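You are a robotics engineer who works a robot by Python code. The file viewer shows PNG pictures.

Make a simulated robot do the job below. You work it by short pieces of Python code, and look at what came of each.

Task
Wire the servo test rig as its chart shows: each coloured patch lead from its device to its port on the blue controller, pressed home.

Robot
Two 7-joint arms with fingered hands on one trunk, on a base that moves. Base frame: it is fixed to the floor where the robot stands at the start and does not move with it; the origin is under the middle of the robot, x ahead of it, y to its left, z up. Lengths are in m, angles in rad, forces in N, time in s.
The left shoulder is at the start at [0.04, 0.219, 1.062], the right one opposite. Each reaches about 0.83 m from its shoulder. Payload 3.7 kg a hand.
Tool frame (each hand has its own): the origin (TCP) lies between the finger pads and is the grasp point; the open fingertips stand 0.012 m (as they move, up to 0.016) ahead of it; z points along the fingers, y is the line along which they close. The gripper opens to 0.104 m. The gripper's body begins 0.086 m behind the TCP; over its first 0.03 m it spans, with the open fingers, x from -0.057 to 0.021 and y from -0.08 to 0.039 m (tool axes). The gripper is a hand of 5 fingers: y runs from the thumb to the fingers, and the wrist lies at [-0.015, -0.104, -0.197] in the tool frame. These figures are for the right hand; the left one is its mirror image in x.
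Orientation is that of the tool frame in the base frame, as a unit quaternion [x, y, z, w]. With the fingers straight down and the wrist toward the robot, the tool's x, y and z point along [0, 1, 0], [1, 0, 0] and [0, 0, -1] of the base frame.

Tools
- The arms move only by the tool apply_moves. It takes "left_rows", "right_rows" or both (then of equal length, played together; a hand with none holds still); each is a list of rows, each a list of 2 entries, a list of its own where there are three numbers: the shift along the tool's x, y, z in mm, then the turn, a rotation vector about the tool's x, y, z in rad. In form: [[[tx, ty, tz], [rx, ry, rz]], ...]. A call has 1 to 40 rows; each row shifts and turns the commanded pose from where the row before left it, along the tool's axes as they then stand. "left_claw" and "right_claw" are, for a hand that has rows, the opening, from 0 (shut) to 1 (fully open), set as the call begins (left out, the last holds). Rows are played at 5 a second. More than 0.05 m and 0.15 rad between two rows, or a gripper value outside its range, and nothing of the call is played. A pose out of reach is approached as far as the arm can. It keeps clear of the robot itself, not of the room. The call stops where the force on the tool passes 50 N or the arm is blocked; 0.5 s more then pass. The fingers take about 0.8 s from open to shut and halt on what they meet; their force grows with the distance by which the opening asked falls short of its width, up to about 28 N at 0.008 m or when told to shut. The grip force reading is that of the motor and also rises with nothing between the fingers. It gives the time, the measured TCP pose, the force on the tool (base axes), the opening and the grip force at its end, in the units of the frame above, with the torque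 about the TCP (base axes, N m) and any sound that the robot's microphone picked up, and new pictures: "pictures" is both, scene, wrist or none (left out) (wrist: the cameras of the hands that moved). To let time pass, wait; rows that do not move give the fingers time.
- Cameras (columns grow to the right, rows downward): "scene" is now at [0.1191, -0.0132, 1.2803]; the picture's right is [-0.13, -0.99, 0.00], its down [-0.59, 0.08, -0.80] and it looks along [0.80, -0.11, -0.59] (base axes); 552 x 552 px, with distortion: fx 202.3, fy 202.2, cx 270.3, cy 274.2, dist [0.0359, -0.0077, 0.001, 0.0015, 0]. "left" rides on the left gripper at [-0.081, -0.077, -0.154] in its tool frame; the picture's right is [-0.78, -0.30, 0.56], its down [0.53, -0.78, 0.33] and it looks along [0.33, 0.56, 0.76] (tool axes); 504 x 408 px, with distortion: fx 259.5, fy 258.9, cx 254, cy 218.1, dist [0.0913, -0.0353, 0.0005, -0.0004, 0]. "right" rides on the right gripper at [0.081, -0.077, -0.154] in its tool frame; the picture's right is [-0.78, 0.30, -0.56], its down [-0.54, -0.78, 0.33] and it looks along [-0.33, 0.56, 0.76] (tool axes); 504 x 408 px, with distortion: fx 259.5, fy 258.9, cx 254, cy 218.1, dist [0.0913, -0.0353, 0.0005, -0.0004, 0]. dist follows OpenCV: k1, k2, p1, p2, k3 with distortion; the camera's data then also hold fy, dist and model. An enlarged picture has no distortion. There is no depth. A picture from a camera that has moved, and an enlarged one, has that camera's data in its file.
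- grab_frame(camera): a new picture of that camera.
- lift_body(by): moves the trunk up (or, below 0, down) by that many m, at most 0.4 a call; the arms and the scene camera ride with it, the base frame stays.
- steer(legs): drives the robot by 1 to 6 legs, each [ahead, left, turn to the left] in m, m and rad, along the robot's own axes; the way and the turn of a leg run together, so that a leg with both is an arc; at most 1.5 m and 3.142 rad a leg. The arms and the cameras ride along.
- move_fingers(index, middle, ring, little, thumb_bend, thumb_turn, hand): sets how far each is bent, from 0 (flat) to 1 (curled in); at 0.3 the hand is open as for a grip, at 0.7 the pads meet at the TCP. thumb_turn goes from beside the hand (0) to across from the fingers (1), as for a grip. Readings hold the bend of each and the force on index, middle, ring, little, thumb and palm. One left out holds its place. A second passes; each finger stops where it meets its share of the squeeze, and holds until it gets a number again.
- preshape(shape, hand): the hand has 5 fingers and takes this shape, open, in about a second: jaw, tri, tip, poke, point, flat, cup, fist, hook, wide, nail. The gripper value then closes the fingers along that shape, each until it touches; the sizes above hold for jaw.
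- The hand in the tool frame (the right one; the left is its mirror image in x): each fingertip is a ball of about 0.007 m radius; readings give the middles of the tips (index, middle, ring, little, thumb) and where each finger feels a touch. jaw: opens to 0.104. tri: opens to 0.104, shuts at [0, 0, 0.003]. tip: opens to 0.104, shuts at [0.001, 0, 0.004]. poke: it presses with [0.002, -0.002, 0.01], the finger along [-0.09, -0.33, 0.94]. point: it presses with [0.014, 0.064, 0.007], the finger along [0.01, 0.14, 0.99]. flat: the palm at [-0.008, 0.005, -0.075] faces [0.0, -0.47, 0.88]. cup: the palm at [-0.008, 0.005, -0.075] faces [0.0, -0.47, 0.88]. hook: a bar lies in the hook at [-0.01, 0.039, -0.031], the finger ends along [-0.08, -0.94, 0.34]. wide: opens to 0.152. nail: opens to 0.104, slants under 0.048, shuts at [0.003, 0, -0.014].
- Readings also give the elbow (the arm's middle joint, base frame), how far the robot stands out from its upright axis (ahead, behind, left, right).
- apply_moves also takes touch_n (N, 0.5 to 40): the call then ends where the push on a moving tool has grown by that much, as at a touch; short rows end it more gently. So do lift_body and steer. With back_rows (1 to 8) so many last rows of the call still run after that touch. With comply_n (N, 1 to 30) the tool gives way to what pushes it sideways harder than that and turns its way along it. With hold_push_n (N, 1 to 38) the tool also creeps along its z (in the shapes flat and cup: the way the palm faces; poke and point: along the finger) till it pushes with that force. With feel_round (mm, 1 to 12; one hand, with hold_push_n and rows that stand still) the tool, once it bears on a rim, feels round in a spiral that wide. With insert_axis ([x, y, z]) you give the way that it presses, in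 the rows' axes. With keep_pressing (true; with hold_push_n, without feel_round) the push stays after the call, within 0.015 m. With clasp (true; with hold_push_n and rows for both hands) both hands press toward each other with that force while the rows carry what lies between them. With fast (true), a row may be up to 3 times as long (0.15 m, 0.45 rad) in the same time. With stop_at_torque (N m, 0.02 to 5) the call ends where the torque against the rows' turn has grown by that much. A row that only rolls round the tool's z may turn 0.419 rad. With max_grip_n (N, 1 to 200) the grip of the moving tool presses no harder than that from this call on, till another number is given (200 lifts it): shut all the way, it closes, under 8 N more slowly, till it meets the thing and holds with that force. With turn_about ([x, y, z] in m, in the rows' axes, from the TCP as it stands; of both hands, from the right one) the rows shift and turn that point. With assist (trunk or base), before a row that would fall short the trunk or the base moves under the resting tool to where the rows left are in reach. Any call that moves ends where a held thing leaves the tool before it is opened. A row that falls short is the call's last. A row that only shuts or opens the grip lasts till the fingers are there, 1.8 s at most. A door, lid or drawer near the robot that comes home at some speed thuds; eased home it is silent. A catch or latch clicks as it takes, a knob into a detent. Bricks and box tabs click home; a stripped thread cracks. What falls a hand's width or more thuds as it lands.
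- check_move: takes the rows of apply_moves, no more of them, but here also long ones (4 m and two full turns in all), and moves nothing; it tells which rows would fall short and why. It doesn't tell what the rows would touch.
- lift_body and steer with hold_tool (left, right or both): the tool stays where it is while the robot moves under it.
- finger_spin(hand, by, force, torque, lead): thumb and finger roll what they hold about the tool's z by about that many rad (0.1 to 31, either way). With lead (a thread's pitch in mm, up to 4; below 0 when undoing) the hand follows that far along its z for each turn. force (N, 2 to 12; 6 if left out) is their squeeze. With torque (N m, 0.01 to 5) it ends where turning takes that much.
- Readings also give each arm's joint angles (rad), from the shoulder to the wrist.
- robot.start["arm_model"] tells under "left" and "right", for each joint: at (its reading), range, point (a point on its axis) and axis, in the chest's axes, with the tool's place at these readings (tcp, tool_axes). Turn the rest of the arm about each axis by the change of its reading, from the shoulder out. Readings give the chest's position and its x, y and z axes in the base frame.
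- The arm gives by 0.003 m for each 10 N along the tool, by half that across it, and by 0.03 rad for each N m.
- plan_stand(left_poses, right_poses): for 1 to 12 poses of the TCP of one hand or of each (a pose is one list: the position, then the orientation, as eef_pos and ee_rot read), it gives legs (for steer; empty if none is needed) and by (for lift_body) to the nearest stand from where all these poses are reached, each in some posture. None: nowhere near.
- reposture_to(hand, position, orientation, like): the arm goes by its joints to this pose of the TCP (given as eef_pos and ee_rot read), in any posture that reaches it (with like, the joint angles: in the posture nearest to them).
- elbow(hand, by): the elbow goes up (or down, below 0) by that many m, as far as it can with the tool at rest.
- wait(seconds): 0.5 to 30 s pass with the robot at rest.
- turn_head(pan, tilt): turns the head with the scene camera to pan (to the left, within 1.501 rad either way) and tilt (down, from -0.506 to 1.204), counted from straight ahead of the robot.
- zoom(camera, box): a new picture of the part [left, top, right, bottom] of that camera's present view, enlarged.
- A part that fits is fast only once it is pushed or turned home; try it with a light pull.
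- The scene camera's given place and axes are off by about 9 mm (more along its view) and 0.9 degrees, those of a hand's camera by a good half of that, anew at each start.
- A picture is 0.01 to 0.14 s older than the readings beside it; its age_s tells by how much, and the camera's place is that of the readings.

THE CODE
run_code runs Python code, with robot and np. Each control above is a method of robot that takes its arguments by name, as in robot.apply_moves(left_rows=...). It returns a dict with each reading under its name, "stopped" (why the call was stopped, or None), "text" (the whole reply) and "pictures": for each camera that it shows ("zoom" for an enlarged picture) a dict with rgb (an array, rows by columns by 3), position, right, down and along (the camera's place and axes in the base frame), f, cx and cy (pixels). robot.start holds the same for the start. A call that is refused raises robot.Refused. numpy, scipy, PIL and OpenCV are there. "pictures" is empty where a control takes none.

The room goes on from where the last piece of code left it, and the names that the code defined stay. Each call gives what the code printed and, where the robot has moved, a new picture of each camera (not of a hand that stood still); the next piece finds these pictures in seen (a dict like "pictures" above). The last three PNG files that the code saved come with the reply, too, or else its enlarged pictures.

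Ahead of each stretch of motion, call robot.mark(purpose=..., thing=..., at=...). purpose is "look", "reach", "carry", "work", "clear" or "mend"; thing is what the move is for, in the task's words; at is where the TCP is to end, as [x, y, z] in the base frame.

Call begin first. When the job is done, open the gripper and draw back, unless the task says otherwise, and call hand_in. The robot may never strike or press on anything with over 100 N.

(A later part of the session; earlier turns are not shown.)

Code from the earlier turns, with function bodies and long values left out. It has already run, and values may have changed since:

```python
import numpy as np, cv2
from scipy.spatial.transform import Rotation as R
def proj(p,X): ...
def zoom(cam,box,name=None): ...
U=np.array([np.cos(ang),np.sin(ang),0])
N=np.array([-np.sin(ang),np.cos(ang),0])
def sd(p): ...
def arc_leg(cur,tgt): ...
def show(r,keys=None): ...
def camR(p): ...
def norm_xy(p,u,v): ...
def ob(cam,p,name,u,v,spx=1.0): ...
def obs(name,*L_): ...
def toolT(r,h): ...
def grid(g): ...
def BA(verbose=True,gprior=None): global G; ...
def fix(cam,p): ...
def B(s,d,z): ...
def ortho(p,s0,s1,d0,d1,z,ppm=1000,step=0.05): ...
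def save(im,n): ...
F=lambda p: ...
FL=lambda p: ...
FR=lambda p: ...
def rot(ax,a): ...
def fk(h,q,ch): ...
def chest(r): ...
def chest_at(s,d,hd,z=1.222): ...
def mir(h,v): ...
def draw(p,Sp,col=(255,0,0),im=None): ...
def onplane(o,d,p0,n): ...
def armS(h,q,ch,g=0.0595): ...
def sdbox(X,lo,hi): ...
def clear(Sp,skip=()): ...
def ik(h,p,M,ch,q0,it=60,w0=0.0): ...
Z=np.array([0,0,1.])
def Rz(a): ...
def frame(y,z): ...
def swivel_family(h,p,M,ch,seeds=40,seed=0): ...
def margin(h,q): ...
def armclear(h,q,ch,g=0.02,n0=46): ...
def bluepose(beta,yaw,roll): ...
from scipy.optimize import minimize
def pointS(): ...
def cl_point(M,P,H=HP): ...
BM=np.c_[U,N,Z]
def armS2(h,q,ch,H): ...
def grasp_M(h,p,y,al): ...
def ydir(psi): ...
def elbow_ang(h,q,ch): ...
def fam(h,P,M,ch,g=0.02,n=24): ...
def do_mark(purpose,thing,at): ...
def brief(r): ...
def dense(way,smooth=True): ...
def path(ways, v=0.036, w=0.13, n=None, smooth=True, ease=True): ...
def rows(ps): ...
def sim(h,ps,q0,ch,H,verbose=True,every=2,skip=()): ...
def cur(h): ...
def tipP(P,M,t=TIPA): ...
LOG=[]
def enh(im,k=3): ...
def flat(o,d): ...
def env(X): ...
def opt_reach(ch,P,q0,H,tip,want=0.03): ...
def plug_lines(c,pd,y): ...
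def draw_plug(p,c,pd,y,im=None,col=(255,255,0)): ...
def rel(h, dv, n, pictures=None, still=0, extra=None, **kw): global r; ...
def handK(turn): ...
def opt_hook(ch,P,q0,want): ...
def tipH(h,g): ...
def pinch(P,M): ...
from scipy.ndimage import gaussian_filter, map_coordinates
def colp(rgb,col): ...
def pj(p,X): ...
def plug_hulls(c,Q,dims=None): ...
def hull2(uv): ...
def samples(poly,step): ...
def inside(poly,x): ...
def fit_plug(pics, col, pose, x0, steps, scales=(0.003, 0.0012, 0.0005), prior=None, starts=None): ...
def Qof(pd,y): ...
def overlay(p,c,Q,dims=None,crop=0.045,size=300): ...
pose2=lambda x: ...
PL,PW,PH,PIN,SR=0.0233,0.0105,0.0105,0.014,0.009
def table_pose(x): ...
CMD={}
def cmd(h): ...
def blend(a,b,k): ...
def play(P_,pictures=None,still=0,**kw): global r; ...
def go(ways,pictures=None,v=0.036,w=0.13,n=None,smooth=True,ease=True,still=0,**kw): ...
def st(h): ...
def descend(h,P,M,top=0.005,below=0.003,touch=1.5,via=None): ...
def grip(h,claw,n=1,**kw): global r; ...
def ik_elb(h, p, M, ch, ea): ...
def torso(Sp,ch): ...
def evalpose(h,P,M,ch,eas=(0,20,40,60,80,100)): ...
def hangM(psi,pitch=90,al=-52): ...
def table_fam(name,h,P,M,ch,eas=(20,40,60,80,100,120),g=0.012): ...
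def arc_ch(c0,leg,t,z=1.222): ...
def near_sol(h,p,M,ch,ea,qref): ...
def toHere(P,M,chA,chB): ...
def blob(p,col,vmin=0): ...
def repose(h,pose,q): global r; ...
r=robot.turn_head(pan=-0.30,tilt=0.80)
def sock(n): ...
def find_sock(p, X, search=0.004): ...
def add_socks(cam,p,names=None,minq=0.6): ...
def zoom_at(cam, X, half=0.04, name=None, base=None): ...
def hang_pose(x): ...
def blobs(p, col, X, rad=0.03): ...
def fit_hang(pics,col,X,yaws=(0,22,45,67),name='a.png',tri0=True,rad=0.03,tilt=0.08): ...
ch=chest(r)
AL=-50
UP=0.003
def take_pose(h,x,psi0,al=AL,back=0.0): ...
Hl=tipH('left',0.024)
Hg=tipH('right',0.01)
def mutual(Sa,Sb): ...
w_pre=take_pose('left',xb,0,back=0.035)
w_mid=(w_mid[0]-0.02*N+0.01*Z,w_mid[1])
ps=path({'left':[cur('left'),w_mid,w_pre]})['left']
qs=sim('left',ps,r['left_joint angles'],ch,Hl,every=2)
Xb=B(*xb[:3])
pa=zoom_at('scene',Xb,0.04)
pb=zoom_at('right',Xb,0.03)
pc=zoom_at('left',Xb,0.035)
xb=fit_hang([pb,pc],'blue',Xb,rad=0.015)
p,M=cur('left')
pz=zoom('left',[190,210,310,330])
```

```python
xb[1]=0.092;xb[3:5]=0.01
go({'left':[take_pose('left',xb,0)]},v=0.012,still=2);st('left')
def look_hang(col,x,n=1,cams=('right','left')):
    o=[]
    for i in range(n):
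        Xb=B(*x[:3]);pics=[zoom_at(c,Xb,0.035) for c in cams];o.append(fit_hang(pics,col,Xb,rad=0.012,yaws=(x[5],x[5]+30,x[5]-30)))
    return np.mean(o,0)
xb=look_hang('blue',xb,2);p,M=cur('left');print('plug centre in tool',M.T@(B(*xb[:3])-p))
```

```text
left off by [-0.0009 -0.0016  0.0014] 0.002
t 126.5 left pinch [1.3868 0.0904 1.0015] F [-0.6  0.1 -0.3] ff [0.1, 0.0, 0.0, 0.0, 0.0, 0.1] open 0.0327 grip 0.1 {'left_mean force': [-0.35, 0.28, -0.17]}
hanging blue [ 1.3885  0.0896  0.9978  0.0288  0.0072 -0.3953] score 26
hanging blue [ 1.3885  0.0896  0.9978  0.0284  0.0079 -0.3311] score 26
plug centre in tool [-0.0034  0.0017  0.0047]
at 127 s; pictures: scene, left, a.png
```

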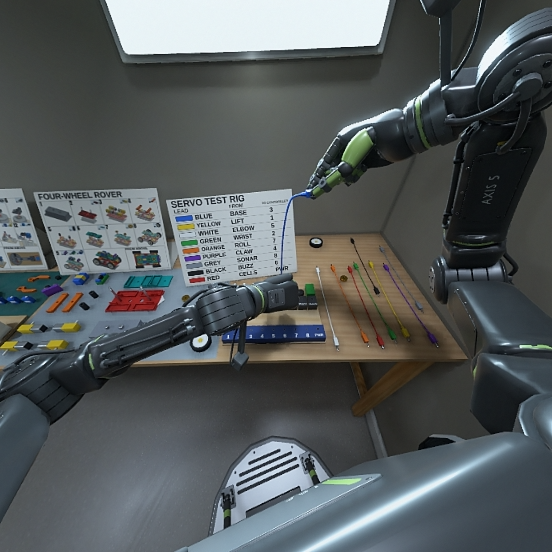

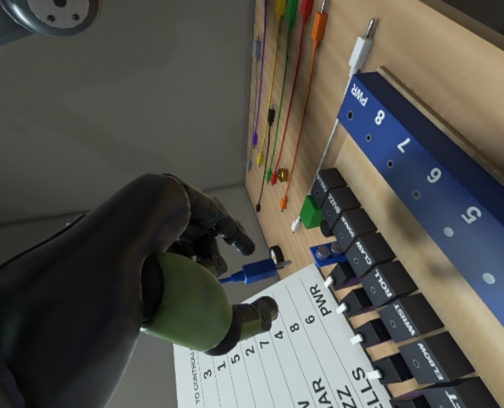

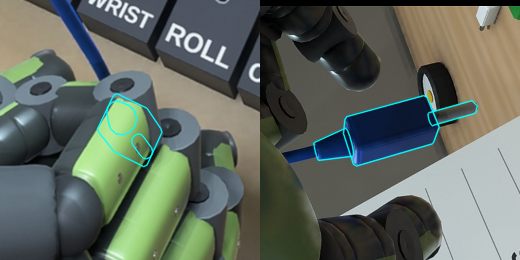

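```python
grip('left',0.0,n=6,max_grip_n=24);st('left');print(r['left_fingertips'])
def hand_pose(h,al=AL):
    p,M=cur(h);a=np.radians(al);pt=mir(h,[-np.sin(a),0,np.cos(a)]);Q0=Qof(pt,np.array([0,1.,0]))
    def f(x):
        Q=Q0@R.from_rotvec(x[3:6]).as_matrix();return p+M@(np.array([0,0,0.003])+Q0@x[:3]),M@Q
    return f,Q0
def in_hand(h,col,al=AL,x0=None,extra=(),name='a.png'):
    f,Q0=hand_pose(h,al);p,M=cur(h);pics=[zoom_at(h,p+M@[0,0,0.003],0.035)]+list(extra)
    ft=np.array(r[h+'_fingertips']);ym=(ft[0,1]+ft[4,1])/2
    pr=lambda x:0.5*(((x[1]-ym)/0.0006)**2+(x[2]/0.002)**2+(x[3]/0.25)**2+(x[4]/0.25)**2+(x[5]/0.1)**2)
    x0=np.array([0.003,ym,0,0,0,0]) if x0 is None else x0
    x,sc=fit_plug(pics,col,f,x0,[.002,.001,.002,.1,.1,.1],prior=pr,scales=(0.002,0.001,0.0005))
    c,Q=f(x);tip=c+Q[:,0]*(PL/2+PIN)
    if name: save(np.hstack([overlay(q,c,Q,crop=0.032,size=340) for q in pics]),name)
    print('in hand',h,'mm',np.round(x[:3]*1000,1),'deg',np.round(np.degrees(x[3:]),1),'score %.0f'%sc,'tip',sd(tip))
    return M.T@(c-p),M.T@Q
HOLD={}
HOLD['left']=in_hand('left','blue')
```

```text
t 129.3 left pinch [1.3868 0.0903 1.0015] F [0.2 0.4 0.4] ff [22.5, 0.0, 0.0, 0.0, 22.4, 0.0] open 0.0071 grip 23.8 {'left_mean force': [0.0, 0.07, -0.2], 'left_touch': [[-0.0014, 0.0089, 0.003], None, None, None, [-0.0002, -0.0018, 0.0033]]}
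[[-0.0008, 0.0123, 0.0035], [0.0087, -0.0023, -0.0588], [0.0247, -0.0049, -0.0652], [0.0369, -0.0059, -0.0696], [0.0007, -0.0071, 0.0024]]
in hand left mm [3.6 2.9 0.4] deg [ 1.6  3.2 -5. ] score 38 tip [1.3877 0.0918 0.9724]
at 130 s; pictures: scene, left, a.png
```

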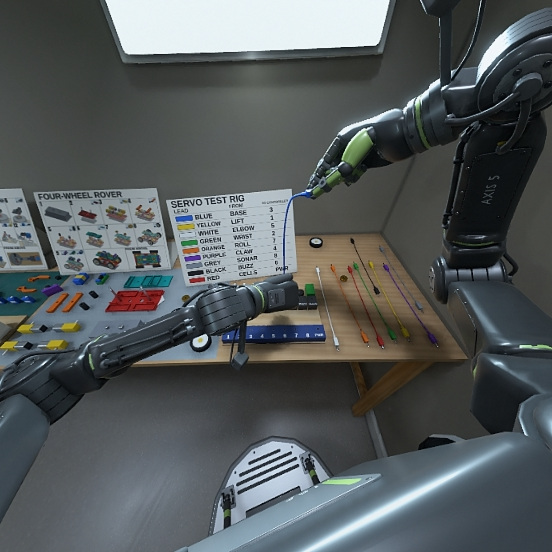

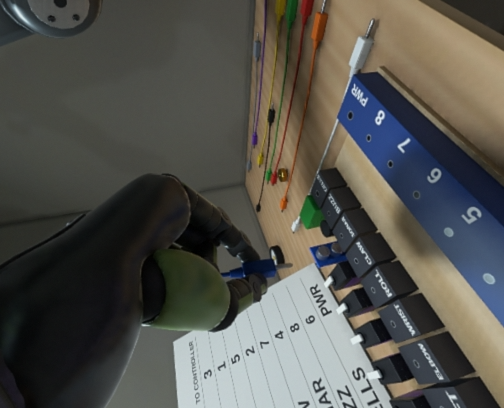

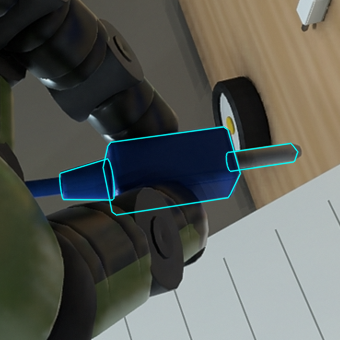

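```python
ch=chest(r);Hl=tipH('left',0.01);Hg=tipH('right',0.01)
def sim2(P_,every=3,gl=0.01,gr=0.01,skip=()):
    ch=chest(r);Hs={'left':tipH('left',gl),'right':tipH('right',gr)};Q={}
    for h in('left','right'):
        Q[h]=sim(h,P_[h],r[h+'_joint angles'],ch,Hs[h],verbose=False) if h in P_ else None
    n=len(next(iter(P_.values())));worst={};S_={}
    for i in range(n):
        for h in Q:
            q=Q[h][i] if Q[h] else np.array(r[h+'_joint angles']);Sp,p_,M_,_=armS2(h,q,ch,Hs[h]);off=fk(h,r[h+'_joint angles'],ch)[0]-cur(h)[0];Sp[:,:3]-=off;S_[h]=Sp
            if h in P_:
                c=clear(Sp,skip);t_=torso(Sp[np.r_[:56,59:72]],ch);c['torso']=(round(float(t_.min()),3),int(t_.argmin()));c['margin']=(round(float(margin(h,q)),2),0);c['err']=(-round(float(np.linalg.norm(p_-off-P_[h][i][0])),4),0)
                for k,v in c.items():
                    if (h,k) not in worst or v[0]<worst[h,k][0]: worst[h,k]=(v[0],v[1],i)
        m=mutual(S_['left'],S_['right'])
        if 'both' not in worst or m[0]<worst['both'][0]: worst['both']=m+(i,)
    for h in P_:
        print(h,n-1,'rows; end q',np.round(Q[h][-1],2),'elbow %.0f'%elbow_ang(h,Q[h][-1],ch),'min|q6| %.2f'%min(abs(q[5]) for q in Q[h]),{k[1]:v for k,v in worst.items() if k[0]==h and not(k[1]=='err' and v[0]>-0.002) and not(k[1]=='torso' and v[0]>0.05) and not(k[1]=='margin' and v[0]>0.3)})
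    if worst['both'][0]<0.06: print('between arms',worst['both'])
    return Q
ML=cur('left')[1];ML2=rot(N,np.radians(30))@ML;print(BM.T@ML2@HOLD['left'][1][:,0])
wl=[pinch(B(1.29,0.075,1.07),blend((Z,ML),(Z,ML2),0.5)[1]),pinch(B(1.265,0.085,1.16),ML2),pinch(B(1.27,0.10,1.225),ML2)]
wr=[pinch(B(1.47,0.11,1.17),bluepose(58,0,0)),pinch(B(1.43,0.11,1.06),bluepose(75,-5,0)),pinch(B(1.345,0.105,1.005),bluepose(88,-10,0))]
P_=path({'left':[cmd('left')]+wl,'right':[cmd('right')]+wr},v=0.028,w=0.1);Q=sim2(P_)
print([round(float(np.linalg.norm(a[0]-b[0])),2) for a,b in zip(P_['left'],P_['right'])])
```

```text
[-0.5665  0.0692 -0.8212]
left 14 rows; end q [ 1.74  0.31 -1.15  1.87  1.27 -1.49 -0.78] elbow 80 min|q6| 0.96 {}
right 14 rows; end q [-0.19 -0.12  0.15  2.16 -2.14  0.77 -2.57] elbow -7 min|q6| 0.77 {'torso': (-0.021, 58, 14), 'margin': (0.12, 0, 0)}
[0.27, 0.26, 0.25, 0.23, 0.22, 0.2, 0.19, 0.18, 0.18, 0.18, 0.19, 0.2, 0.22, 0.23, 0.23]
at 130 s; pictures: none, as the robot has not moved
```

```python
c=robot.check_move(left_rows=rows(P_['left']),right_rows=rows(P_['right']));print(c['text'].split('\n')[0])
assert c['text'].startswith('every row')
do_mark('carry','blue lead',wr[-1][0])
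play(P_);st('left');st('right');print(r['right_joint angles'],r['left_joint angles'],elbow_ang('right',r['right_joint angles'],chest(r)))
```

```text
every row is in reach
right off by [ 0.0019  0.0002 -0.0015] 0.001
t 133.3 left pinch [1.2697 0.0989 1.2256] F [-0.3  0.2 -0.6] ff [22.6, 0.0, 0.1, 0.0, 22.4, 0.1] open 0.0068 grip 24.3 {'left_touch': [[0.0001, 0.0095, 0.0033], None, None, None, [0.0024, -0.0021, 0.0025]]}
t 133.3 right pinch [1.3469 0.1052 1.0035] F [ 0.  -0.2  0. ] ff [6.1, 0.1, 0.0, 0.0, 6.1, 0.0] open 0.0044 grip 5.2 {'right_touch': [[-0.0006, 0.0044, 0.0041], None, None, None, [0.0012, -0.0068, 0.0027]]}
[-0.206, 0.218, -0.056, 2.157, -2.274, 0.473, -2.199] [1.745, 0.309, -1.164, 1.874, 1.272, -1.484, -0.782] 15.995258604882823
at 134 s; pictures: scene, right, left
```

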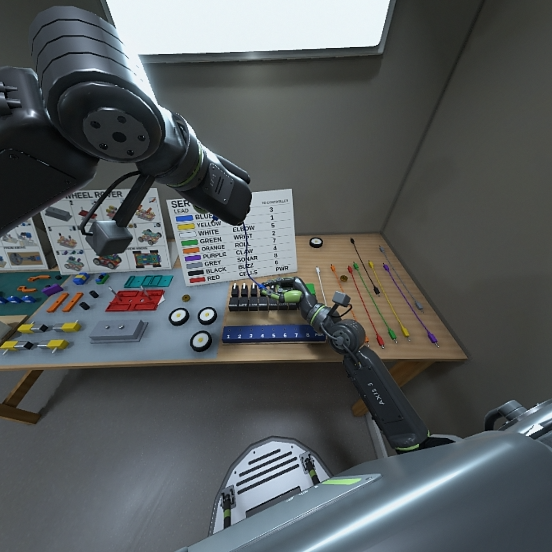

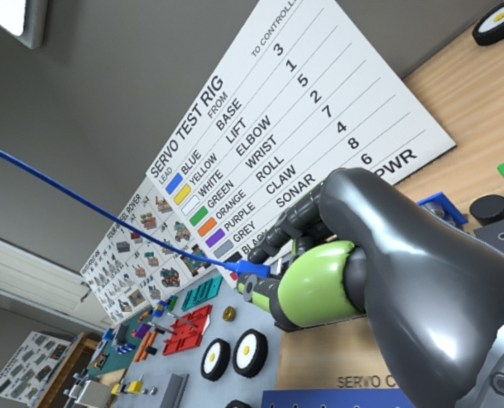

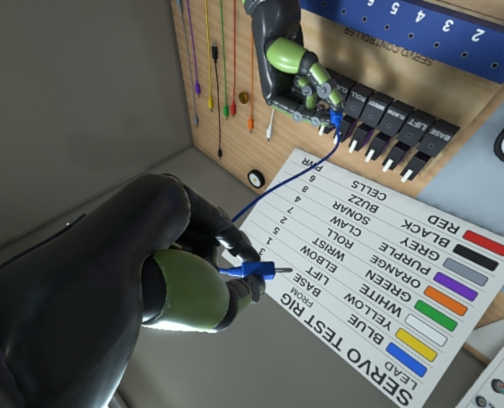

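```python
ch=chest(r);qa=np.array(r['right_joint angles'])
xa=np.array([1.335,0.11,0.995,0,0,-35]);ALR=-52
w_pre=take_pose('right',xa,235,ALR,back=0.055)
qb=near_sol('right',*w_pre,ch,35,np.array([0,0,0,0,-1.6,1.1,1.0]));print(qb)
Ms=[fk('right',qa+(qb-qa)*t,ch)[1] for t in(0.0,0.3,0.65)]
wr=[pinch(B(1.385,0.10,1.005),cur('right')[1]),pinch(B(1.415,0.09,1.005),Ms[1]),pinch(B(1.41,0.08,1.0),Ms[2]),w_pre]
P_=path({'right':[cmd('right')]+wr},v=0.02,w=0.145);Q=sim2(P_,gr=0.025)
print(robot.check_move(right_rows=rows(P_['right']))['text'].split('\n')[0]);print(np.round(Q['right'][::4],2))
```

```text
[ 0.3145  0.588  -0.1013  2.0327 -1.5478  1.4874  1.2376]
right 29 rows; end q [ 0.31  0.58 -0.09  2.04 -1.55  1.5   1.24] elbow 34 min|q6| 0.41 {'margin': (0.29, 0, 16), 'ctl': (0.034, 33, 10)}
every row is in reach
[[-0.21  0.22 -0.06  2.16 -2.27  0.47 -2.2 ]
 [-0.29  0.36  0.04  2.19 -2.06  0.47 -2.12]
 [-0.3   0.38  0.14  2.18 -1.84  0.69 -1.74]
 [-0.29  0.4   0.17  2.17 -1.74  0.85 -1.26]
 [-0.25  0.46  0.18  2.22 -1.75  1.04 -0.62]
 [-0.15  0.51  0.17  2.2  -1.64  1.2  -0.06]
 [ 0.05  0.59  0.06  2.2  -1.65  1.35  0.66]
 [ 0.29  0.58 -0.08  2.06 -1.56  1.49  1.2 ]]
at 134 s; pictures: scene
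```

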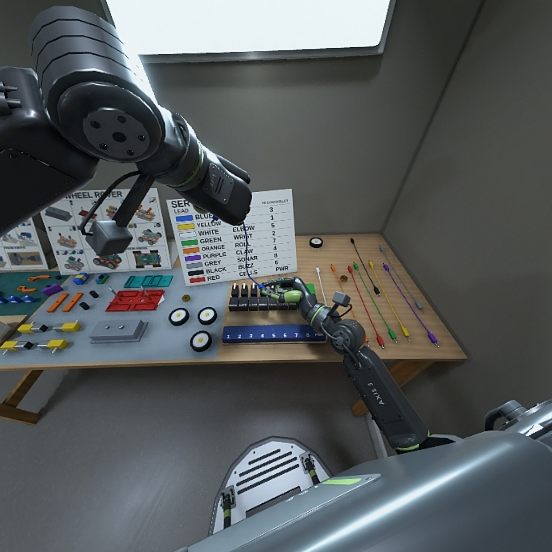

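```python
do_mark('reach','blue lead',take_pose('right',xa,235,ALR)[0])
P_['right']=[P_['right'][0]]*3+P_['right']
play(P_,right_claw=0.32);st('right');st('left');print(r['right_joint angles'],elbow_ang('right',r['right_joint angles'],chest(r)))
```

```text
t 141.2 right pinch [1.3805 0.0785 0.998 ] F [0.5 0.5 0.1] ff [0.0, 0.1, 0.1, 0.1, 0.1, 0.0] open 0.0324 grip 0.0 {}
t 141.2 left pinch [1.2718 0.0988 1.2251] F [-0.3 -0.6 -0.8] ff [23.9, 0.0, 0.0, 0.0, 23.8, 0.1] open 0.0068 grip 24.2 {'left_touch': [[-0.0005, 0.0088, 0.0036], None, None, None, [0.0008, -0.0016, 0.0029]]}
[0.307, 0.572, -0.084, 2.047, -1.557, 1.508, 1.246] 33.765828842912754
at 141 s; pictures: scene, right
```

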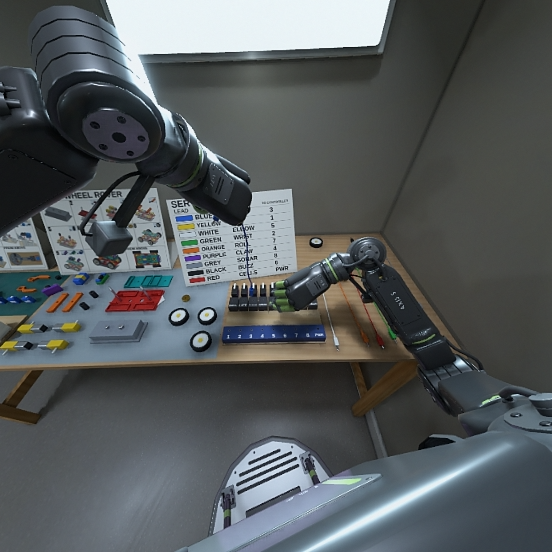

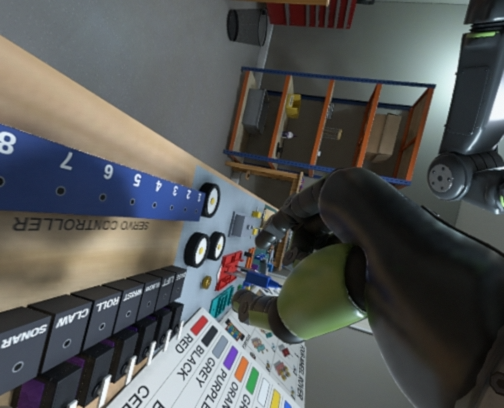

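```python
r=robot.wait(seconds=3)
Xa=B(1.32,0.11,1.0);pics=[zoom_at(c,Xa,0.045) for c in('scene','left','right')]
xa=fit_hang(pics,'blue',Xa,rad=0.025)
```

```text
hanging blue [ 1.3108  0.101   0.9916 -0.1105 -0.0151  0.5544] score 33
at 144 s; pictures: scene, a.png
```

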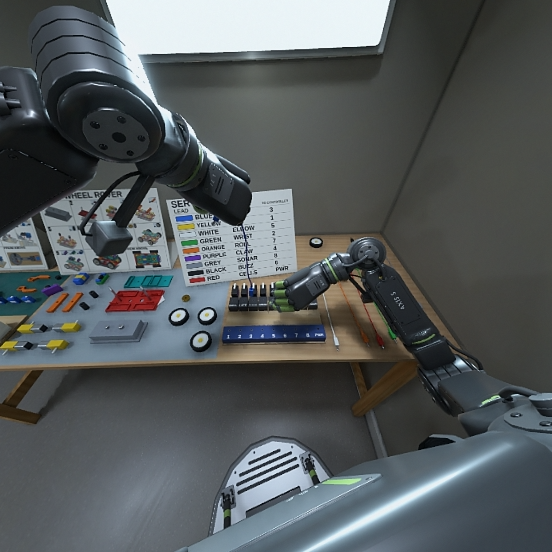

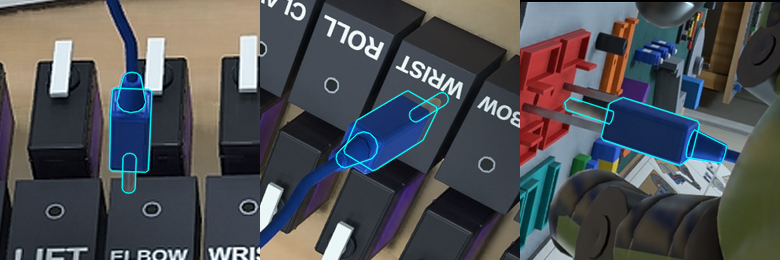

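```python
def take_pose2(h,x,psi,al,back=0.0):
    c,Q=hang_pose(x);M=grasp_M(h,Q[:,0],ydir(psi),al);lat=-M[:,2]*[1,1,0];lat/=np.linalg.norm(lat)
    return pinch(c-Q[:,0]*UP+lat*back,M)
for psi in(265,258,185):
    P_=path({'right':[cmd('right'),take_pose2('right',xa,psi,ALR,0.035),take_pose2('right',xa,psi,ALR,0)]},v=0.02,w=0.12);Q=sim2(P_,gr=0.025)
```

```text
right 9 rows; end q [ 0.67  0.38 -0.33  1.48 -1.37  1.8   0.76] elbow 29 min|q6| 1.51 {'margin': (0.17, 0, 6)}
right 8 rows; end q [ 0.61  0.4  -0.29  1.58 -1.41  1.71  0.86] elbow 29 min|q6| 1.51 {'margin': (0.27, 0, 5)}
right 12 rows; end q [ 0.16  0.14 -0.33  2.32 -2.78  1.28  2.04] elbow 11 min|q6| 1.27 {'torso': (0.025, 62, 9), 'margin': (0.04, 0, 9)}
at 144 s; pictures: none, as the robot has not moved
```

```python
xa[3]=-0.07
go({'right':[take_pose2('right',xa,265,ALR,0.035),take_pose2('right',xa,265,ALR,0)]},v=0.02,w=0.12,still=2);st('right')
xa=look_hang('blue',xa,2,('scene','right'));p,M=cur('right');print('plug centre in tool',M.T@(B(*xa[:3])-p),'wanted',[0,0,0.003]+UP*np.array([0.788,0,0.616]))
```

```text
t 146.6 right pinch [1.3106 0.1011 0.9937] F [0.5 0.2 0.1] ff [0.0, 0.0, 0.0, 0.0, 0.0, 0.1] open 0.0324 grip 0.1 {'right_mean force': [-0.28, 0.11, 0.54]}
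hanging blue [ 1.3107  0.1005  0.9934 -0.112   0.0007 -2.4147] score 35
hanging blue [ 1.3108  0.1005  0.9934 -0.1068  0.0037 -2.5819] score 35
plug centre in tool [0.0004 0.0006 0.003 ] wanted [0.0024 0.     0.0048]
at 147 s; pictures: scene, right, a.png
```

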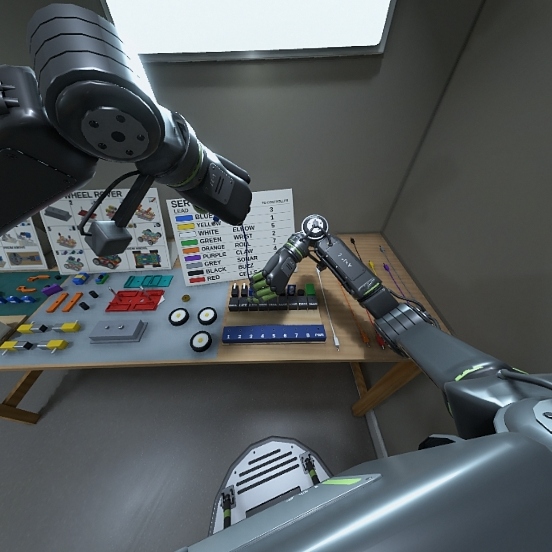

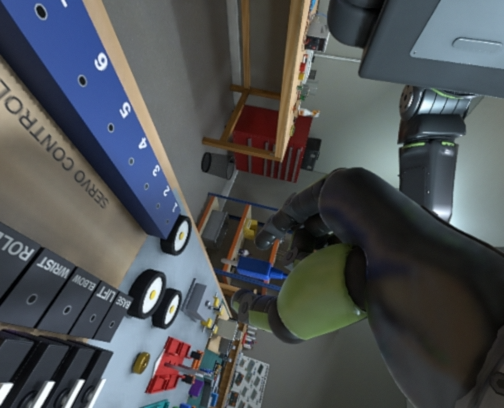

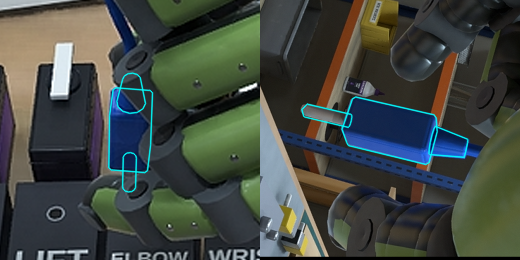

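```python
p,M=cmd('right');go({'right':[(p+0.002*Z,M)]},n=1,still=1)
grip('right',0.0,n=6,max_grip_n=24);st('right')
HOLD['right']=in_hand('right','blue',ALR,extra=[zoom_at('left',B(*xa[:3]),0.04),zoom_at('scene',B(*xa[:3]),0.04)][1:])
```

```text
t 149.9 right pinch [1.3111 0.101  0.9964] F [ 0.2 -0.2 -0.1] ff [22.9, 0.1, 0.0, 0.0, 22.9, 0.0] open 0.004 grip 24.4 {'right_mean force': [0.19, -0.02, -0.11], 'right_touch': [[0.0013, 0.0075, 0.0042], None, None, None, [0.0001, -0.0037, 0.003]]}
in hand right mm [3.3 0.5 0.1] deg [ 1.2 -4.5 -7.8] score 21 tip [1.3073 0.1037 0.9679]
at 150 s; pictures: scene, right, a.png
```

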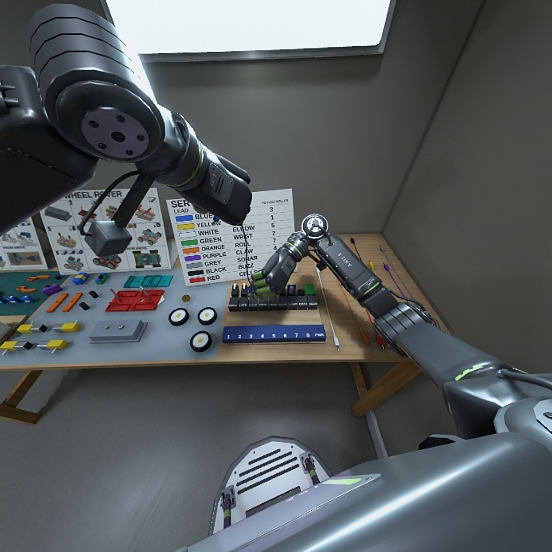

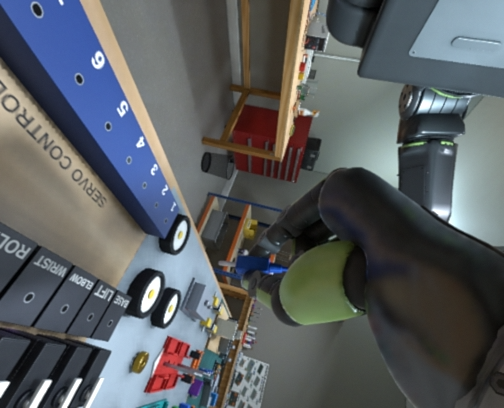

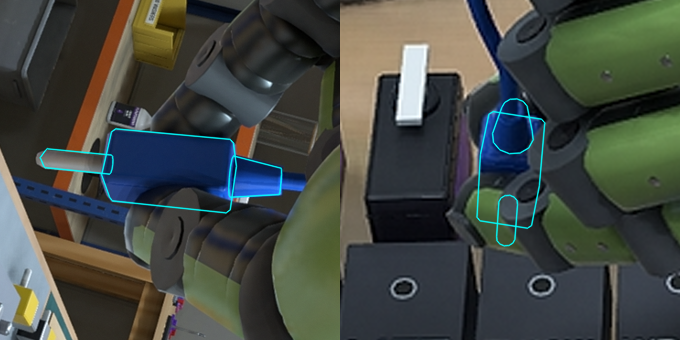

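```python
def in_hand(h,col,al=AL,x0=None,extra=(),name='a.png',lat0=0.0,tilt0=0.0,sl=0.0008,stl=0.04):
    f,Q0=hand_pose(h,al);p,M=cur(h);pics=[zoom_at(h,p+M@[0,0,0.003],0.035)]+list(extra)
    ft=np.array(r[h+'_fingertips']);ym=(ft[0,1]+ft[4,1])/2
    pr=lambda x:0.5*(((x[1]-ym)/0.001)**2+((x[2]-lat0)/sl)**2+(x[3]/0.25)**2+((x[4]-tilt0)/stl)**2+(x[5]/0.15)**2)
    x0=np.array([0.003,ym,lat0,0,tilt0,-0.05]) if x0 is None else x0
    x,sc=fit_plug(pics,col,f,x0,[.002,.001,.001,.1,.05,.1],prior=pr,scales=(0.002,0.001,0.0005))
    c,Q=f(x);tip=c+Q[:,0]*(PL/2+PIN)
    if name: save(np.hstack([overlay(q,c,Q,crop=0.032,size=300) for q in pics]),name)
    print('in hand',h,'mm',np.round(x[:3]*1000,1),'deg',np.round(np.degrees(x[3:]),1),'score %.0f'%sc,'tip',sd(tip))
    return M.T@(c-p),M.T@Q
def ins_pose(h,name,psi,gap):
    # hand pose that puts the held pin upright with its tip 'gap' above the socket's rim (below it if negative)
    c,Q=HOLD[h];M=Qof(-Z,ydir(psi))@Q.T;tip=c+Q[:,0]*(PL/2+PIN);return sock(name)+gap*Z-M@tip,M
HOLD['right']=in_hand('right','blue',ALR,tilt0=-0.04,name='a.png');HOLD['left']=in_hand('left','blue',AL,name='b.png')
wl=[pinch(B(1.265,0.035,1.12),blend(cur('left'),ins_pose('left','ctl2',0,0.03),0.6)[1]),ins_pose('left','ctl2',0,0.08),ins_pose('left','ctl2',0,0.012)]
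wr=[ins_pose('right','dev0',250,0.055),ins_pose('right','dev0',245,0.012)]
P_=path({'left':[cmd('left')]+wl,'right':[cmd('right')]+wr},v=0.026,w=0.1);Q=sim2(P_)
print(robot.check_move(left_rows=rows(P_['left']),right_rows=rows(P_['right']))['text'].split('\n')[0])
for h,n_,psi in(('left','ctl2',0),('right','dev0',245)):
    p,M=ins_pose(h,n_,psi,-PIN);H=tipH(h,0.01);print(h,clear(np.c_[H[:,:3]@M.T+p,H[:,3]]))
```

```text
in hand right mm [ 3.4  0.4 -0.3] deg [ 1.1 -3.5 -8.8] score 35 tip [1.3082 0.1042 0.9678]
in hand left mm [ 3.7  1.  -0.4] deg [ 2.1  0.3 -6.1] score 38 tip [1.2554 0.0999 1.2005]
left 15 rows; end q [ 0.79  0.6  -1.32  2.1   0.46 -0.65 -0.51] elbow 65 min|q6| 0.65 {'margin': (0.19, 0, 6), 'ctl': (0.0329, 0, 15)}
right 15 rows; end q [ 0.77  0.28 -0.53  1.15 -1.49  1.46  0.86] elbow 34 min|q6| 1.46 {'margin': (0.28, 0, 0), 'servo': (0.018, 0, 15), 'dev': (0.032, 0, 15)}
between arms (0.05, 0, 22, 11)
every row is in reach
left {'table': (0.0373, 0), 'ctl': (0.007, 0)}
right {'table': (0.0362, 0), 'dev': (0.0059, 0), 'servo': (-0.003, 2)}
at 150 s; pictures: scene, a.png, b.png
```

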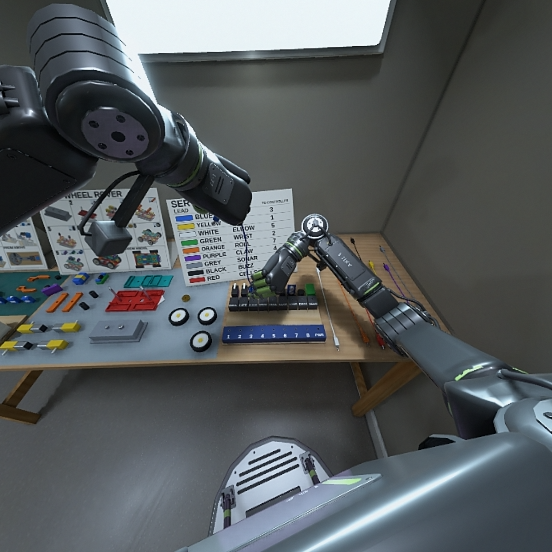

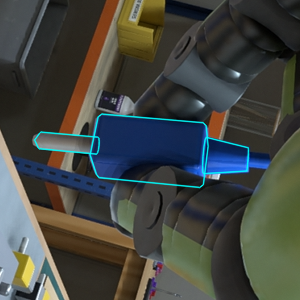

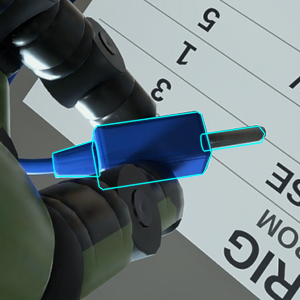

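```python
wr=[ins_pose('right','dev0',245,0.055),ins_pose('right','dev0',235,0.010)];wl[-1]=ins_pose('left','ctl2',0,0.010)
P_=path({'left':[cmd('left')]+wl,'right':[cmd('right')]+wr},v=0.026,w=0.1);Q=sim2(P_)
do_mark('carry','blue lead',wl[-1][0])
play(P_,still=1);st('left');st('right')
def view_ins(h,name,col,al,fn,**kw):
    HOLD[h]=in_hand(h,col,al,name=None,**kw);p,M=cur(h);c,Q=p+M@HOLD[h][0],M@HOLD[h][1];X=sock(name);ims=[]
    for cam in(h,'left' if h=='right' else 'right','scene'):
        try: q=zoom_at(cam,X+0.015*Z,0.035)
        except Exception as e: continue
        im=q['rgb'].copy();th=np.linspace(0,2*np.pi,20)
        cv2.polylines(im,[np.round(16*pj(q,X+0.0042*(np.outer(np.cos(th),U)+np.outer(np.sin(th),N)))).astype(np.int32)],True,(255,0,255),1,cv2.LINE_AA,4)
        ims.append(overlay(dict(q,rgb=im),c,Q,crop=0.05,size=360))
    save(np.hstack(ims),fn);tip=c+Q[:,0]*(PL/2+PIN);print('tip - socket mm',np.round(1000*BM.T@(tip-X),1),'axis',np.round(BM.T@Q[:,0],3))
view_ins('left','ctl2','blue',AL,'a.png');view_ins('right','dev0','blue',ALR,'b.png',tilt0=-0.04)
```

```text
left 15 rows; end q [ 0.78  0.6  -1.32  2.09  0.46 -0.64 -0.51] elbow 65 min|q6| 0.64 {'margin': (0.19, 0, 6), 'ctl': (0.0309, 0, 15)}
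right 15 rows; end q [ 0.67  0.32 -0.5   1.34 -1.57  1.3   1.03] elbow 33 min|q6| 1.30 {'margin': (0.28, 0, 0), 'servo': (0.0165, 0, 15), 'dev': (0.03, 0, 15)}
between arms (0.046, 0, 22, 11)
t 154.0 left pinch [1.3033 0.0519 0.9193] F [ 0.1 -0.4 -0.5] ff [22.8, 0.0, 0.1, 0.0, 22.9, 0.0] open 0.0068 grip 24.1 {'left_touch': [[-0.0013, 0.0092, 0.0029], None, None, None, [-0.0001, -0.0027, 0.003]]}
t 154.0 right pinch [1.2397 0.1627 0.9193] F [-0.4 -0.   0.2] ff [23.1, 0.0, 0.1, 0.0, 23.1, 0.0] open 0.0043 grip 23.7 {'right_touch': [[0.0013, 0.0067, 0.0044], None, None, None, [-0.0002, -0.0038, 0.0031]]}
in hand left mm [ 3.8  1.8 -0.2] deg [ 1.4  1.1 -6.1] score 41 tip [1.3054 0.0526 0.89  ]
tip - socket mm [ 1.3 -0.2  9.9] axis [-0.002  0.016 -1.   ]
in hand right mm [ 4.   1.2 -0.7] deg [ 0.6 -3.9 -8.4] score 32 tip [1.2393 0.1607 0.89  ]
tip - socket mm [-1.3 -0.3 10.2] axis [-0.009  0.001 -1.   ]
at 154 s; pictures: scene, right, left, a.png, b.png
```

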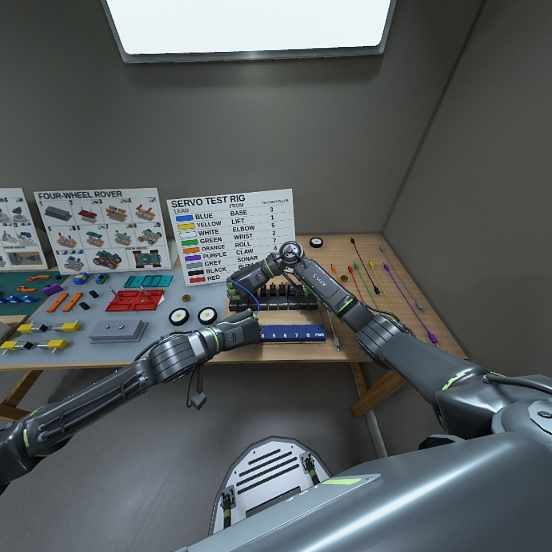

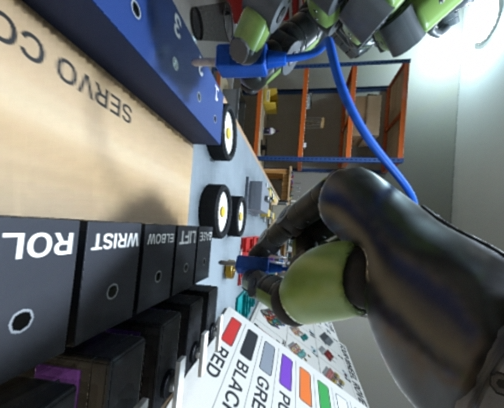

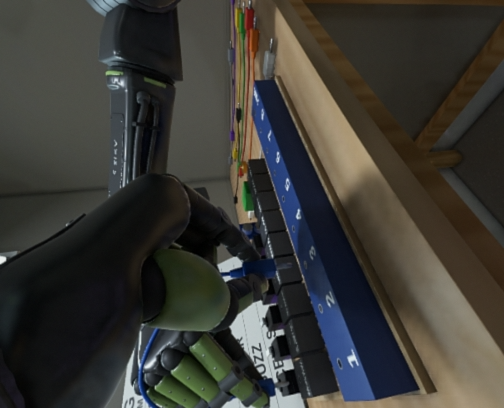

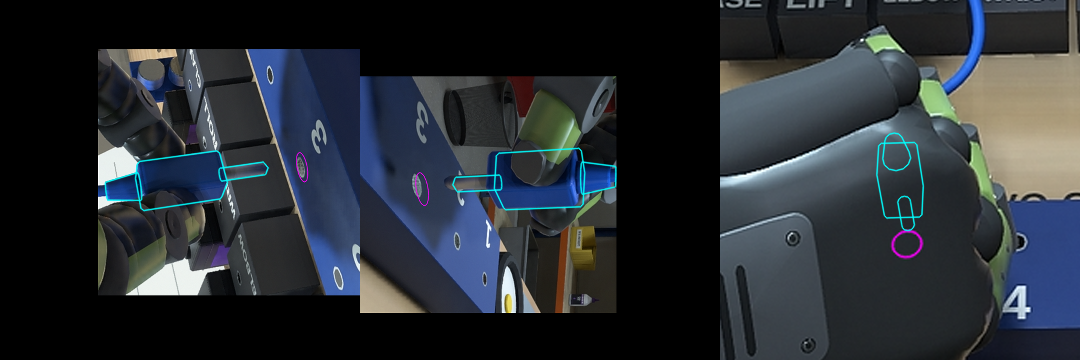

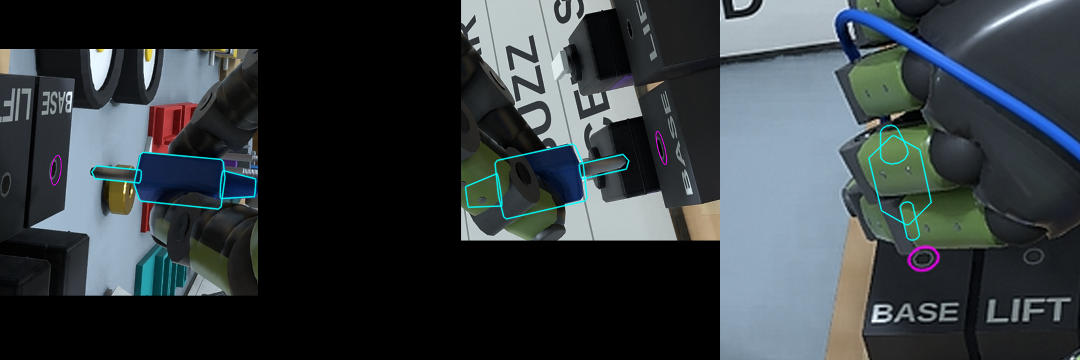

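```python
def edge_refine(pics,pose,x0,steps,prior=None,col=None,sc=0.0004):
    x=np.array(x0,float);steps=np.array(steps,float);c=pose(x)[0];ppm=[p['f']/((c-p['position'])@p['along']) for p in pics]
    Is=[cv2.GaussianBlur(np.sqrt(p['rgb'].astype(np.float32)/255),(0,0),max(0.7,sc*k*0.6)) for p,k in zip(pics,ppm)]
    Cs=[gaussian_filter(colp(p['rgb'],col),max(0.7,sc*k*0.6)) if col else None for p,k in zip(pics,ppm)]
    def f(u):
        xx=u*steps;Hs=plug_hulls(*pose(xx));t=0
        for p,I,C,k in zip(pics,Is,Cs,ppm):
            Ps=[hull2(pj(p,H_)) for H_ in Hs]
            for j,(poly,wt) in enumerate(zip(Ps,(0.6,0.6,1.2))):
                s_,nn,wl=samples(poly,1);dl=max(1,sc*k);i_,o_=(s_-nn*dl).astype(np.float32),(s_+nn*dl).astype(np.float32)
                a=cv2.remap(I,i_[None,:,0],i_[None,:,1],cv2.INTER_LINEAR,borderMode=cv2.BORDER_REPLICATE)[0];b=cv2.remap(I,o_[None,:,0],o_[None,:,1],cv2.INTER_LINEAR,borderMode=cv2.BORDER_REPLICATE)[0]
                v=wt*np.tanh(np.linalg.norm(a-b,axis=1)/0.2)
                if C is not None and j<2: v=v+0.7*(map_coordinates(C,i_.T[::-1],order=1,mode='nearest')-map_coordinates(C,o_.T[::-1],order=1,mode='nearest'))
                m=~inside(Ps[0],s_) if j else ~(inside(Ps[1],s_)|inside(Ps[2],s_))
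                t+=(v*m).sum()*wl/k
        return -t*1000+(prior(xx) if prior else 0)
    u0=x/steps;s_=minimize(f,u0,method='Powell',options=dict(xtol=0.02,ftol=1e-3,maxfev=900,direc=np.eye(len(x))*0.3),bounds=None) if False else minimize(f,u0,method='Nelder-Mead',options=dict(initial_simplex=u0+np.r_[np.zeros((1,len(x))),np.eye(len(x))*0.35],xatol=0.01,fatol=0.01,maxfev=700))
    return s_.x*steps,-s_.fun/len(pics)
def ring_shift(q,X,r0,rng=0.0035):
    # pixel shift that puts the predicted ring on the seen one
    k=q['f']/((X-q['position'])@q['along']);I=cv2.GaussianBlur(q['rgb'][...,:2].astype(np.float32).mean(2),(0,0),0.8);th=np.linspace(0,2*np.pi,40,endpoint=False)
    ring=lambda rr:pj(q,X+rr*(np.outer(np.cos(th),U)+np.outer(np.sin(th),N)))
    g=np.arange(-rng*k,rng*k,0.5);du,dv=np.meshgrid(g,g);D=np.c_[du.ravel(),dv.ravel()]
    smp=lambda P_:cv2.remap(I,(P_[None,:,0]+D[:,:1]).astype(np.float32),(P_[None,:,1]+D[:,1:]).astype(np.float32),cv2.INTER_LINEAR,borderMode=cv2.BORDER_REPLICATE)
    a,o,i_=smp(ring(r0)),smp(ring(r0+0.0014)),smp(ring(r0-0.0011));s_=np.tanh((a-o)/20).mean(1)+0.5*np.tanh((a-i_)/20).mean(1)-0.3*np.tanh(o.std(1)/20)
    j=s_.argmax();return D[j],float(s_[j]),k
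def align(h,name,col,al,fn='a.png',tilt0=0.0,cams=None,stl=0.06):
    f,Q0=hand_pose(h,al);p,M=cur(h);X=sock(name);pics=[];inf=[];r0=0.0035 if name[-1]=='8' else 0.0026
    for cam in cams or (h,'left' if h=='right' else 'right'):
        q=zoom_at(cam,X+0.02*Z,0.036);d_,s_,k=ring_shift(q,X,r0);inf.append((cam,np.round(1000*d_/k,1).tolist(),round(s_,2)))
        if s_>0.45: q=dict(q,cx=q['cx']+d_[0],cy=q['cy']+d_[1])
        pics.append(q)
    c,Q=HOLD[h];x0=np.r_[Q0.T@(c-[0,0,0.003]),R.from_matrix(Q0.T@Q).as_rotvec()];ft=np.array(r[h+'_fingertips']);ym=(ft[0,1]+ft[4,1])/2
    pr=lambda x:0.5*(((x[1]-ym)/0.0015)**2+((x[2]-x0[2])/0.0012)**2+((x[0]-x0[0])/0.002)**2+(x[3]/0.2)**2+((x[4]-x0[4])/stl)**2+((x[5]-x0[5])/0.06)**2)
    x,_=edge_refine(pics,f,x0,[.002,.002,.002,.1,.06,.06],pr,col,0.0009);x,sc=edge_refine(pics,f,x,[.001,.001,.001,.06,.03,.03],pr,col,0.0004)
    c,Q=f(x);HOLD[h]=(M.T@(c-p),M.T@Q);tip=c+Q[:,0]*(PL/2+PIN);ims=[];th=np.linspace(0,2*np.pi,20)
    for q in pics:
        im=q['rgb'].copy();cv2.polylines(im,[np.round(16*pj(q,X+(r0+0.0018)*(np.outer(np.cos(th),U)+np.outer(np.sin(th),N)))).astype(np.int32)],True,(255,0,255),1,cv2.LINE_AA,4)
        a=overlay(dict(q,rgb=im),c+0*Z,Q,crop=0.042,size=400);ims.append(a[75:325])
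    print(h,name,inf,'hand mm',np.round(x[:3]*1000,1),'deg',np.round(np.degrees(x[3:]),1),'sc %.0f'%sc,'| tip-socket mm',np.round(1000*BM.T@(tip-X),1),'axis',np.round(BM.T@Q[:,0],3)[:2])
    im=np.hstack(ims)
    if fn: save(im,fn)
    return im
a=align('left','ctl2','blue',AL,None);b=align('right','dev0','blue',ALR,None);save(np.vstack([a,b]),'a.png')
```

```text
left ctl2 [('left', [-0.4, -0.0], 1.26), ('right', [-1.5, -1.0], 1.1)] hand mm [ 4.4  2.2 -1.3] deg [ 3.9  0.2 -6.3] sc 86 | tip-socket mm [1.7 0.5 9.4] axis [-0.004  0.003]
right dev0 [('right', [-0.8, -0.3], 1.34), ('left', [-0.3, 0.0], 1.18)] hand mm [ 3.2  1.  -0.8] deg [ 1.9 -3.3 -8.7] sc 77 | tip-socket mm [-0.8 -0.1 11. ] axis [ 0.003 -0.001]
at 154 s; pictures: a.png
```

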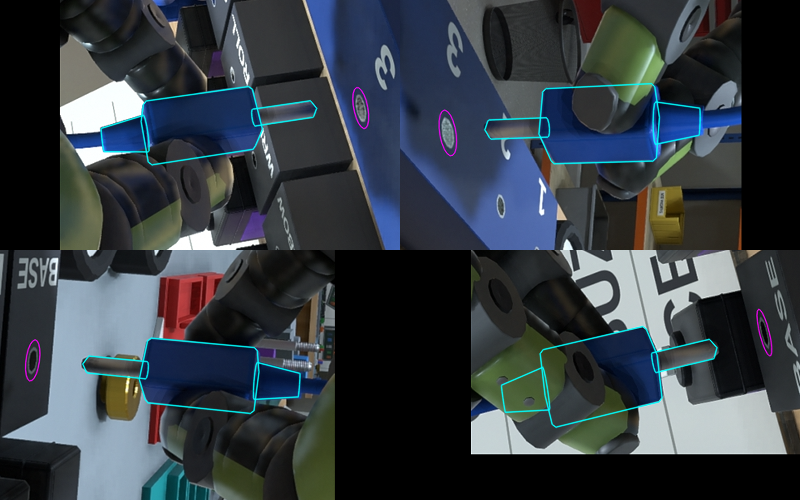

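```python
def tip_err(h,name):
    p,M=cur(h);c,Q=HOLD[h];return 1000*BM.T@(p+M@(c+Q[:,0]*(PL/2+PIN))-sock(name))
def nudge(moves,n=3,still=1,**kw):
    # plain shifts (bench axes, mm) from wherever each hand is commanded
    global r
    a={}
    for h,dv in moves.items():
        M=cur(h)[1];t=M.T@BM@np.array(dv,float);a[h+'_rows']=[[[float(x) for x in t/n],[0,0,0]]]*n+[[[0,0,0],[0,0,0]]]*still;CMD.pop(h,None)
    r=robot.apply_moves(**a,**kw);LOG.append(r)
    if r['stopped']: print('STOPPED',r['stopped'][:100])
do_mark('work','blue lead into port 3 and BASE',ins_pose('left','ctl2',0,-PIN)[0])
nudge({'left':[0,0,2]-tip_err('left','ctl2'),'right':[0,0,2]-tip_err('right','dev0')})
print(tip_err('left','ctl2'),tip_err('right','dev0'))
a=align('left','ctl2','blue',AL,None);b=align('right','dev0','blue',ALR,None);save(np.vstack([a,b]),'a.png')
```

```text
[0.5511 0.6681 4.3521] [-0.2061 -0.35   -0.4461]
left ctl2 [('left', [0.2, -0.5], 1.08), ('right', [-1.5, -1.1], 1.11)] hand mm [ 5.9  2.1 -0.3] deg [ 3.4 -0.3 -6.4] sc 84 | tip-socket mm [ 0.6 -0.6  2.9] axis [-0.006 -0.006]
right dev0 [('right', [-0.9, -0.5], 0.94), ('left', [0.3, -1.1], 0.94)] hand mm [ 1.8  0.6 -0.7] deg [ 2.1 -3.  -8.6] sc 76 | tip-socket mm [0.1 0.2 0.9] axis [ 0.007 -0.004]
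at 155 s; pictures: scene, right, left, a.png
```

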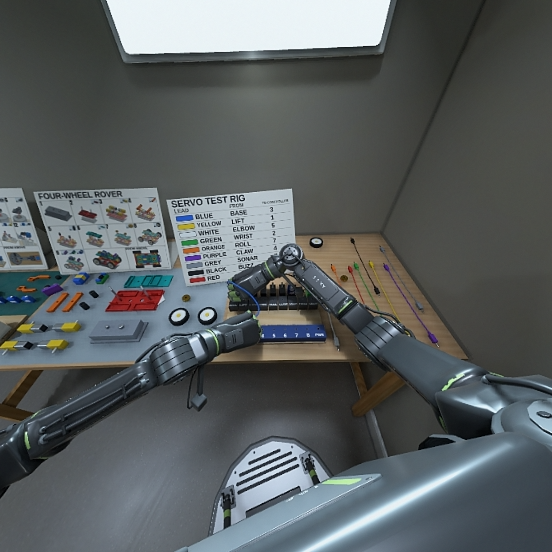

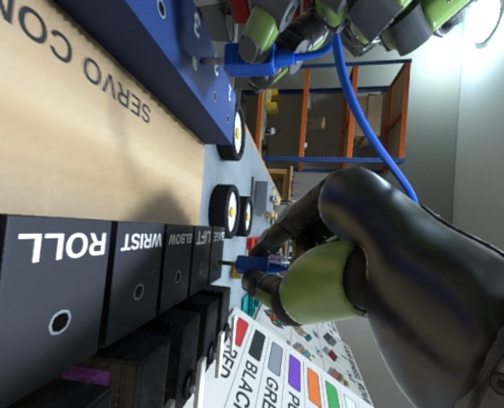

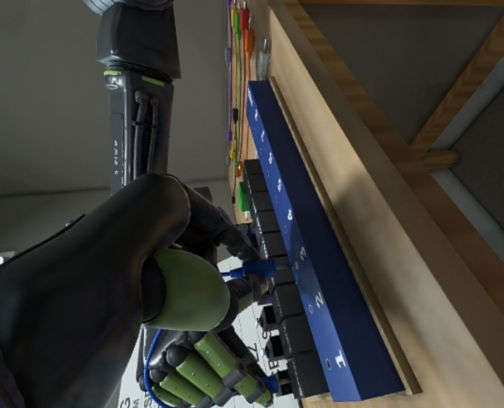

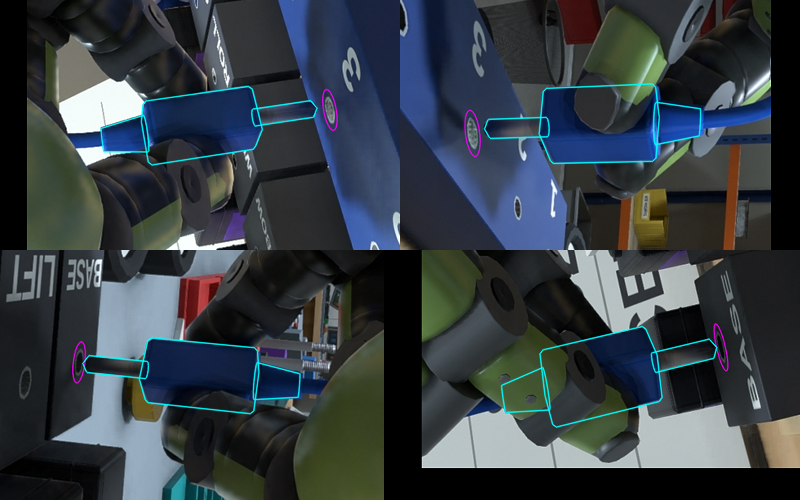

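```python
def meanF(h):
    v=r.get(h+'_mean force');return BM.T@np.array(v if v is not None else r[h+'_contact_force'])
z0=cur('right')[0][2]
nudge({'right':[-0.1,-0.2,-16]},n=8,still=0,touch_n=5);st('right');print('went',1000*(z0-cur('right')[0][2]),r['text'].split('\n')[-1][:200])
def peek(h,name,fn='a.png'):
    X=sock(name);ims=[]
    for cam in(h,'left' if h=='right' else 'right'):
        q=zoom_at(cam,X+0.012*Z,0.036);u=pj(q,(X+0.012*Z)[None])[0];k=q['f']/((X-q['position'])@q['along']);sc=7000/k
        dn=pj(q,(X+0.002*Z)[None])[0]-u;a=np.arctan2(dn[0],dn[1]);A=sc*np.array([[np.cos(a),-np.sin(a)],[np.sin(a),np.cos(a)]]);A=np.c_[A,np.array([130,150])-A@u]
        ims.append(cv2.warpAffine(np.ascontiguousarray(q['rgb']),A,(260,300),flags=cv2.INTER_CUBIC))
    im=np.hstack(ims)
    if fn: save(im,fn)
    return im
peek('right','dev0');
```

```text
STOPPED stopped in row 8 (right hand): the force on the tool changed by as much as was asked; the commanded 
t 157.3 right pinch [1.2386 0.1624 0.8987] F [ 0.7 -0.5  2.9] ff [23.3, 0.0, 0.0, 0.0, 23.6, 0.0] open 0.004 grip 24.1 {'right_touch': [[-0.0006, 0.007, 0.0037], None, None, None, [-0.0008, -0.0044, 0.0027]]}
went 9.200000000000097 stopped in row 8 (right hand): the force on the tool changed by as much as was asked; the commanded pose now lies on the row's line, as far along as the tool got
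at 157 s; pictures: scene, right, a.png
```

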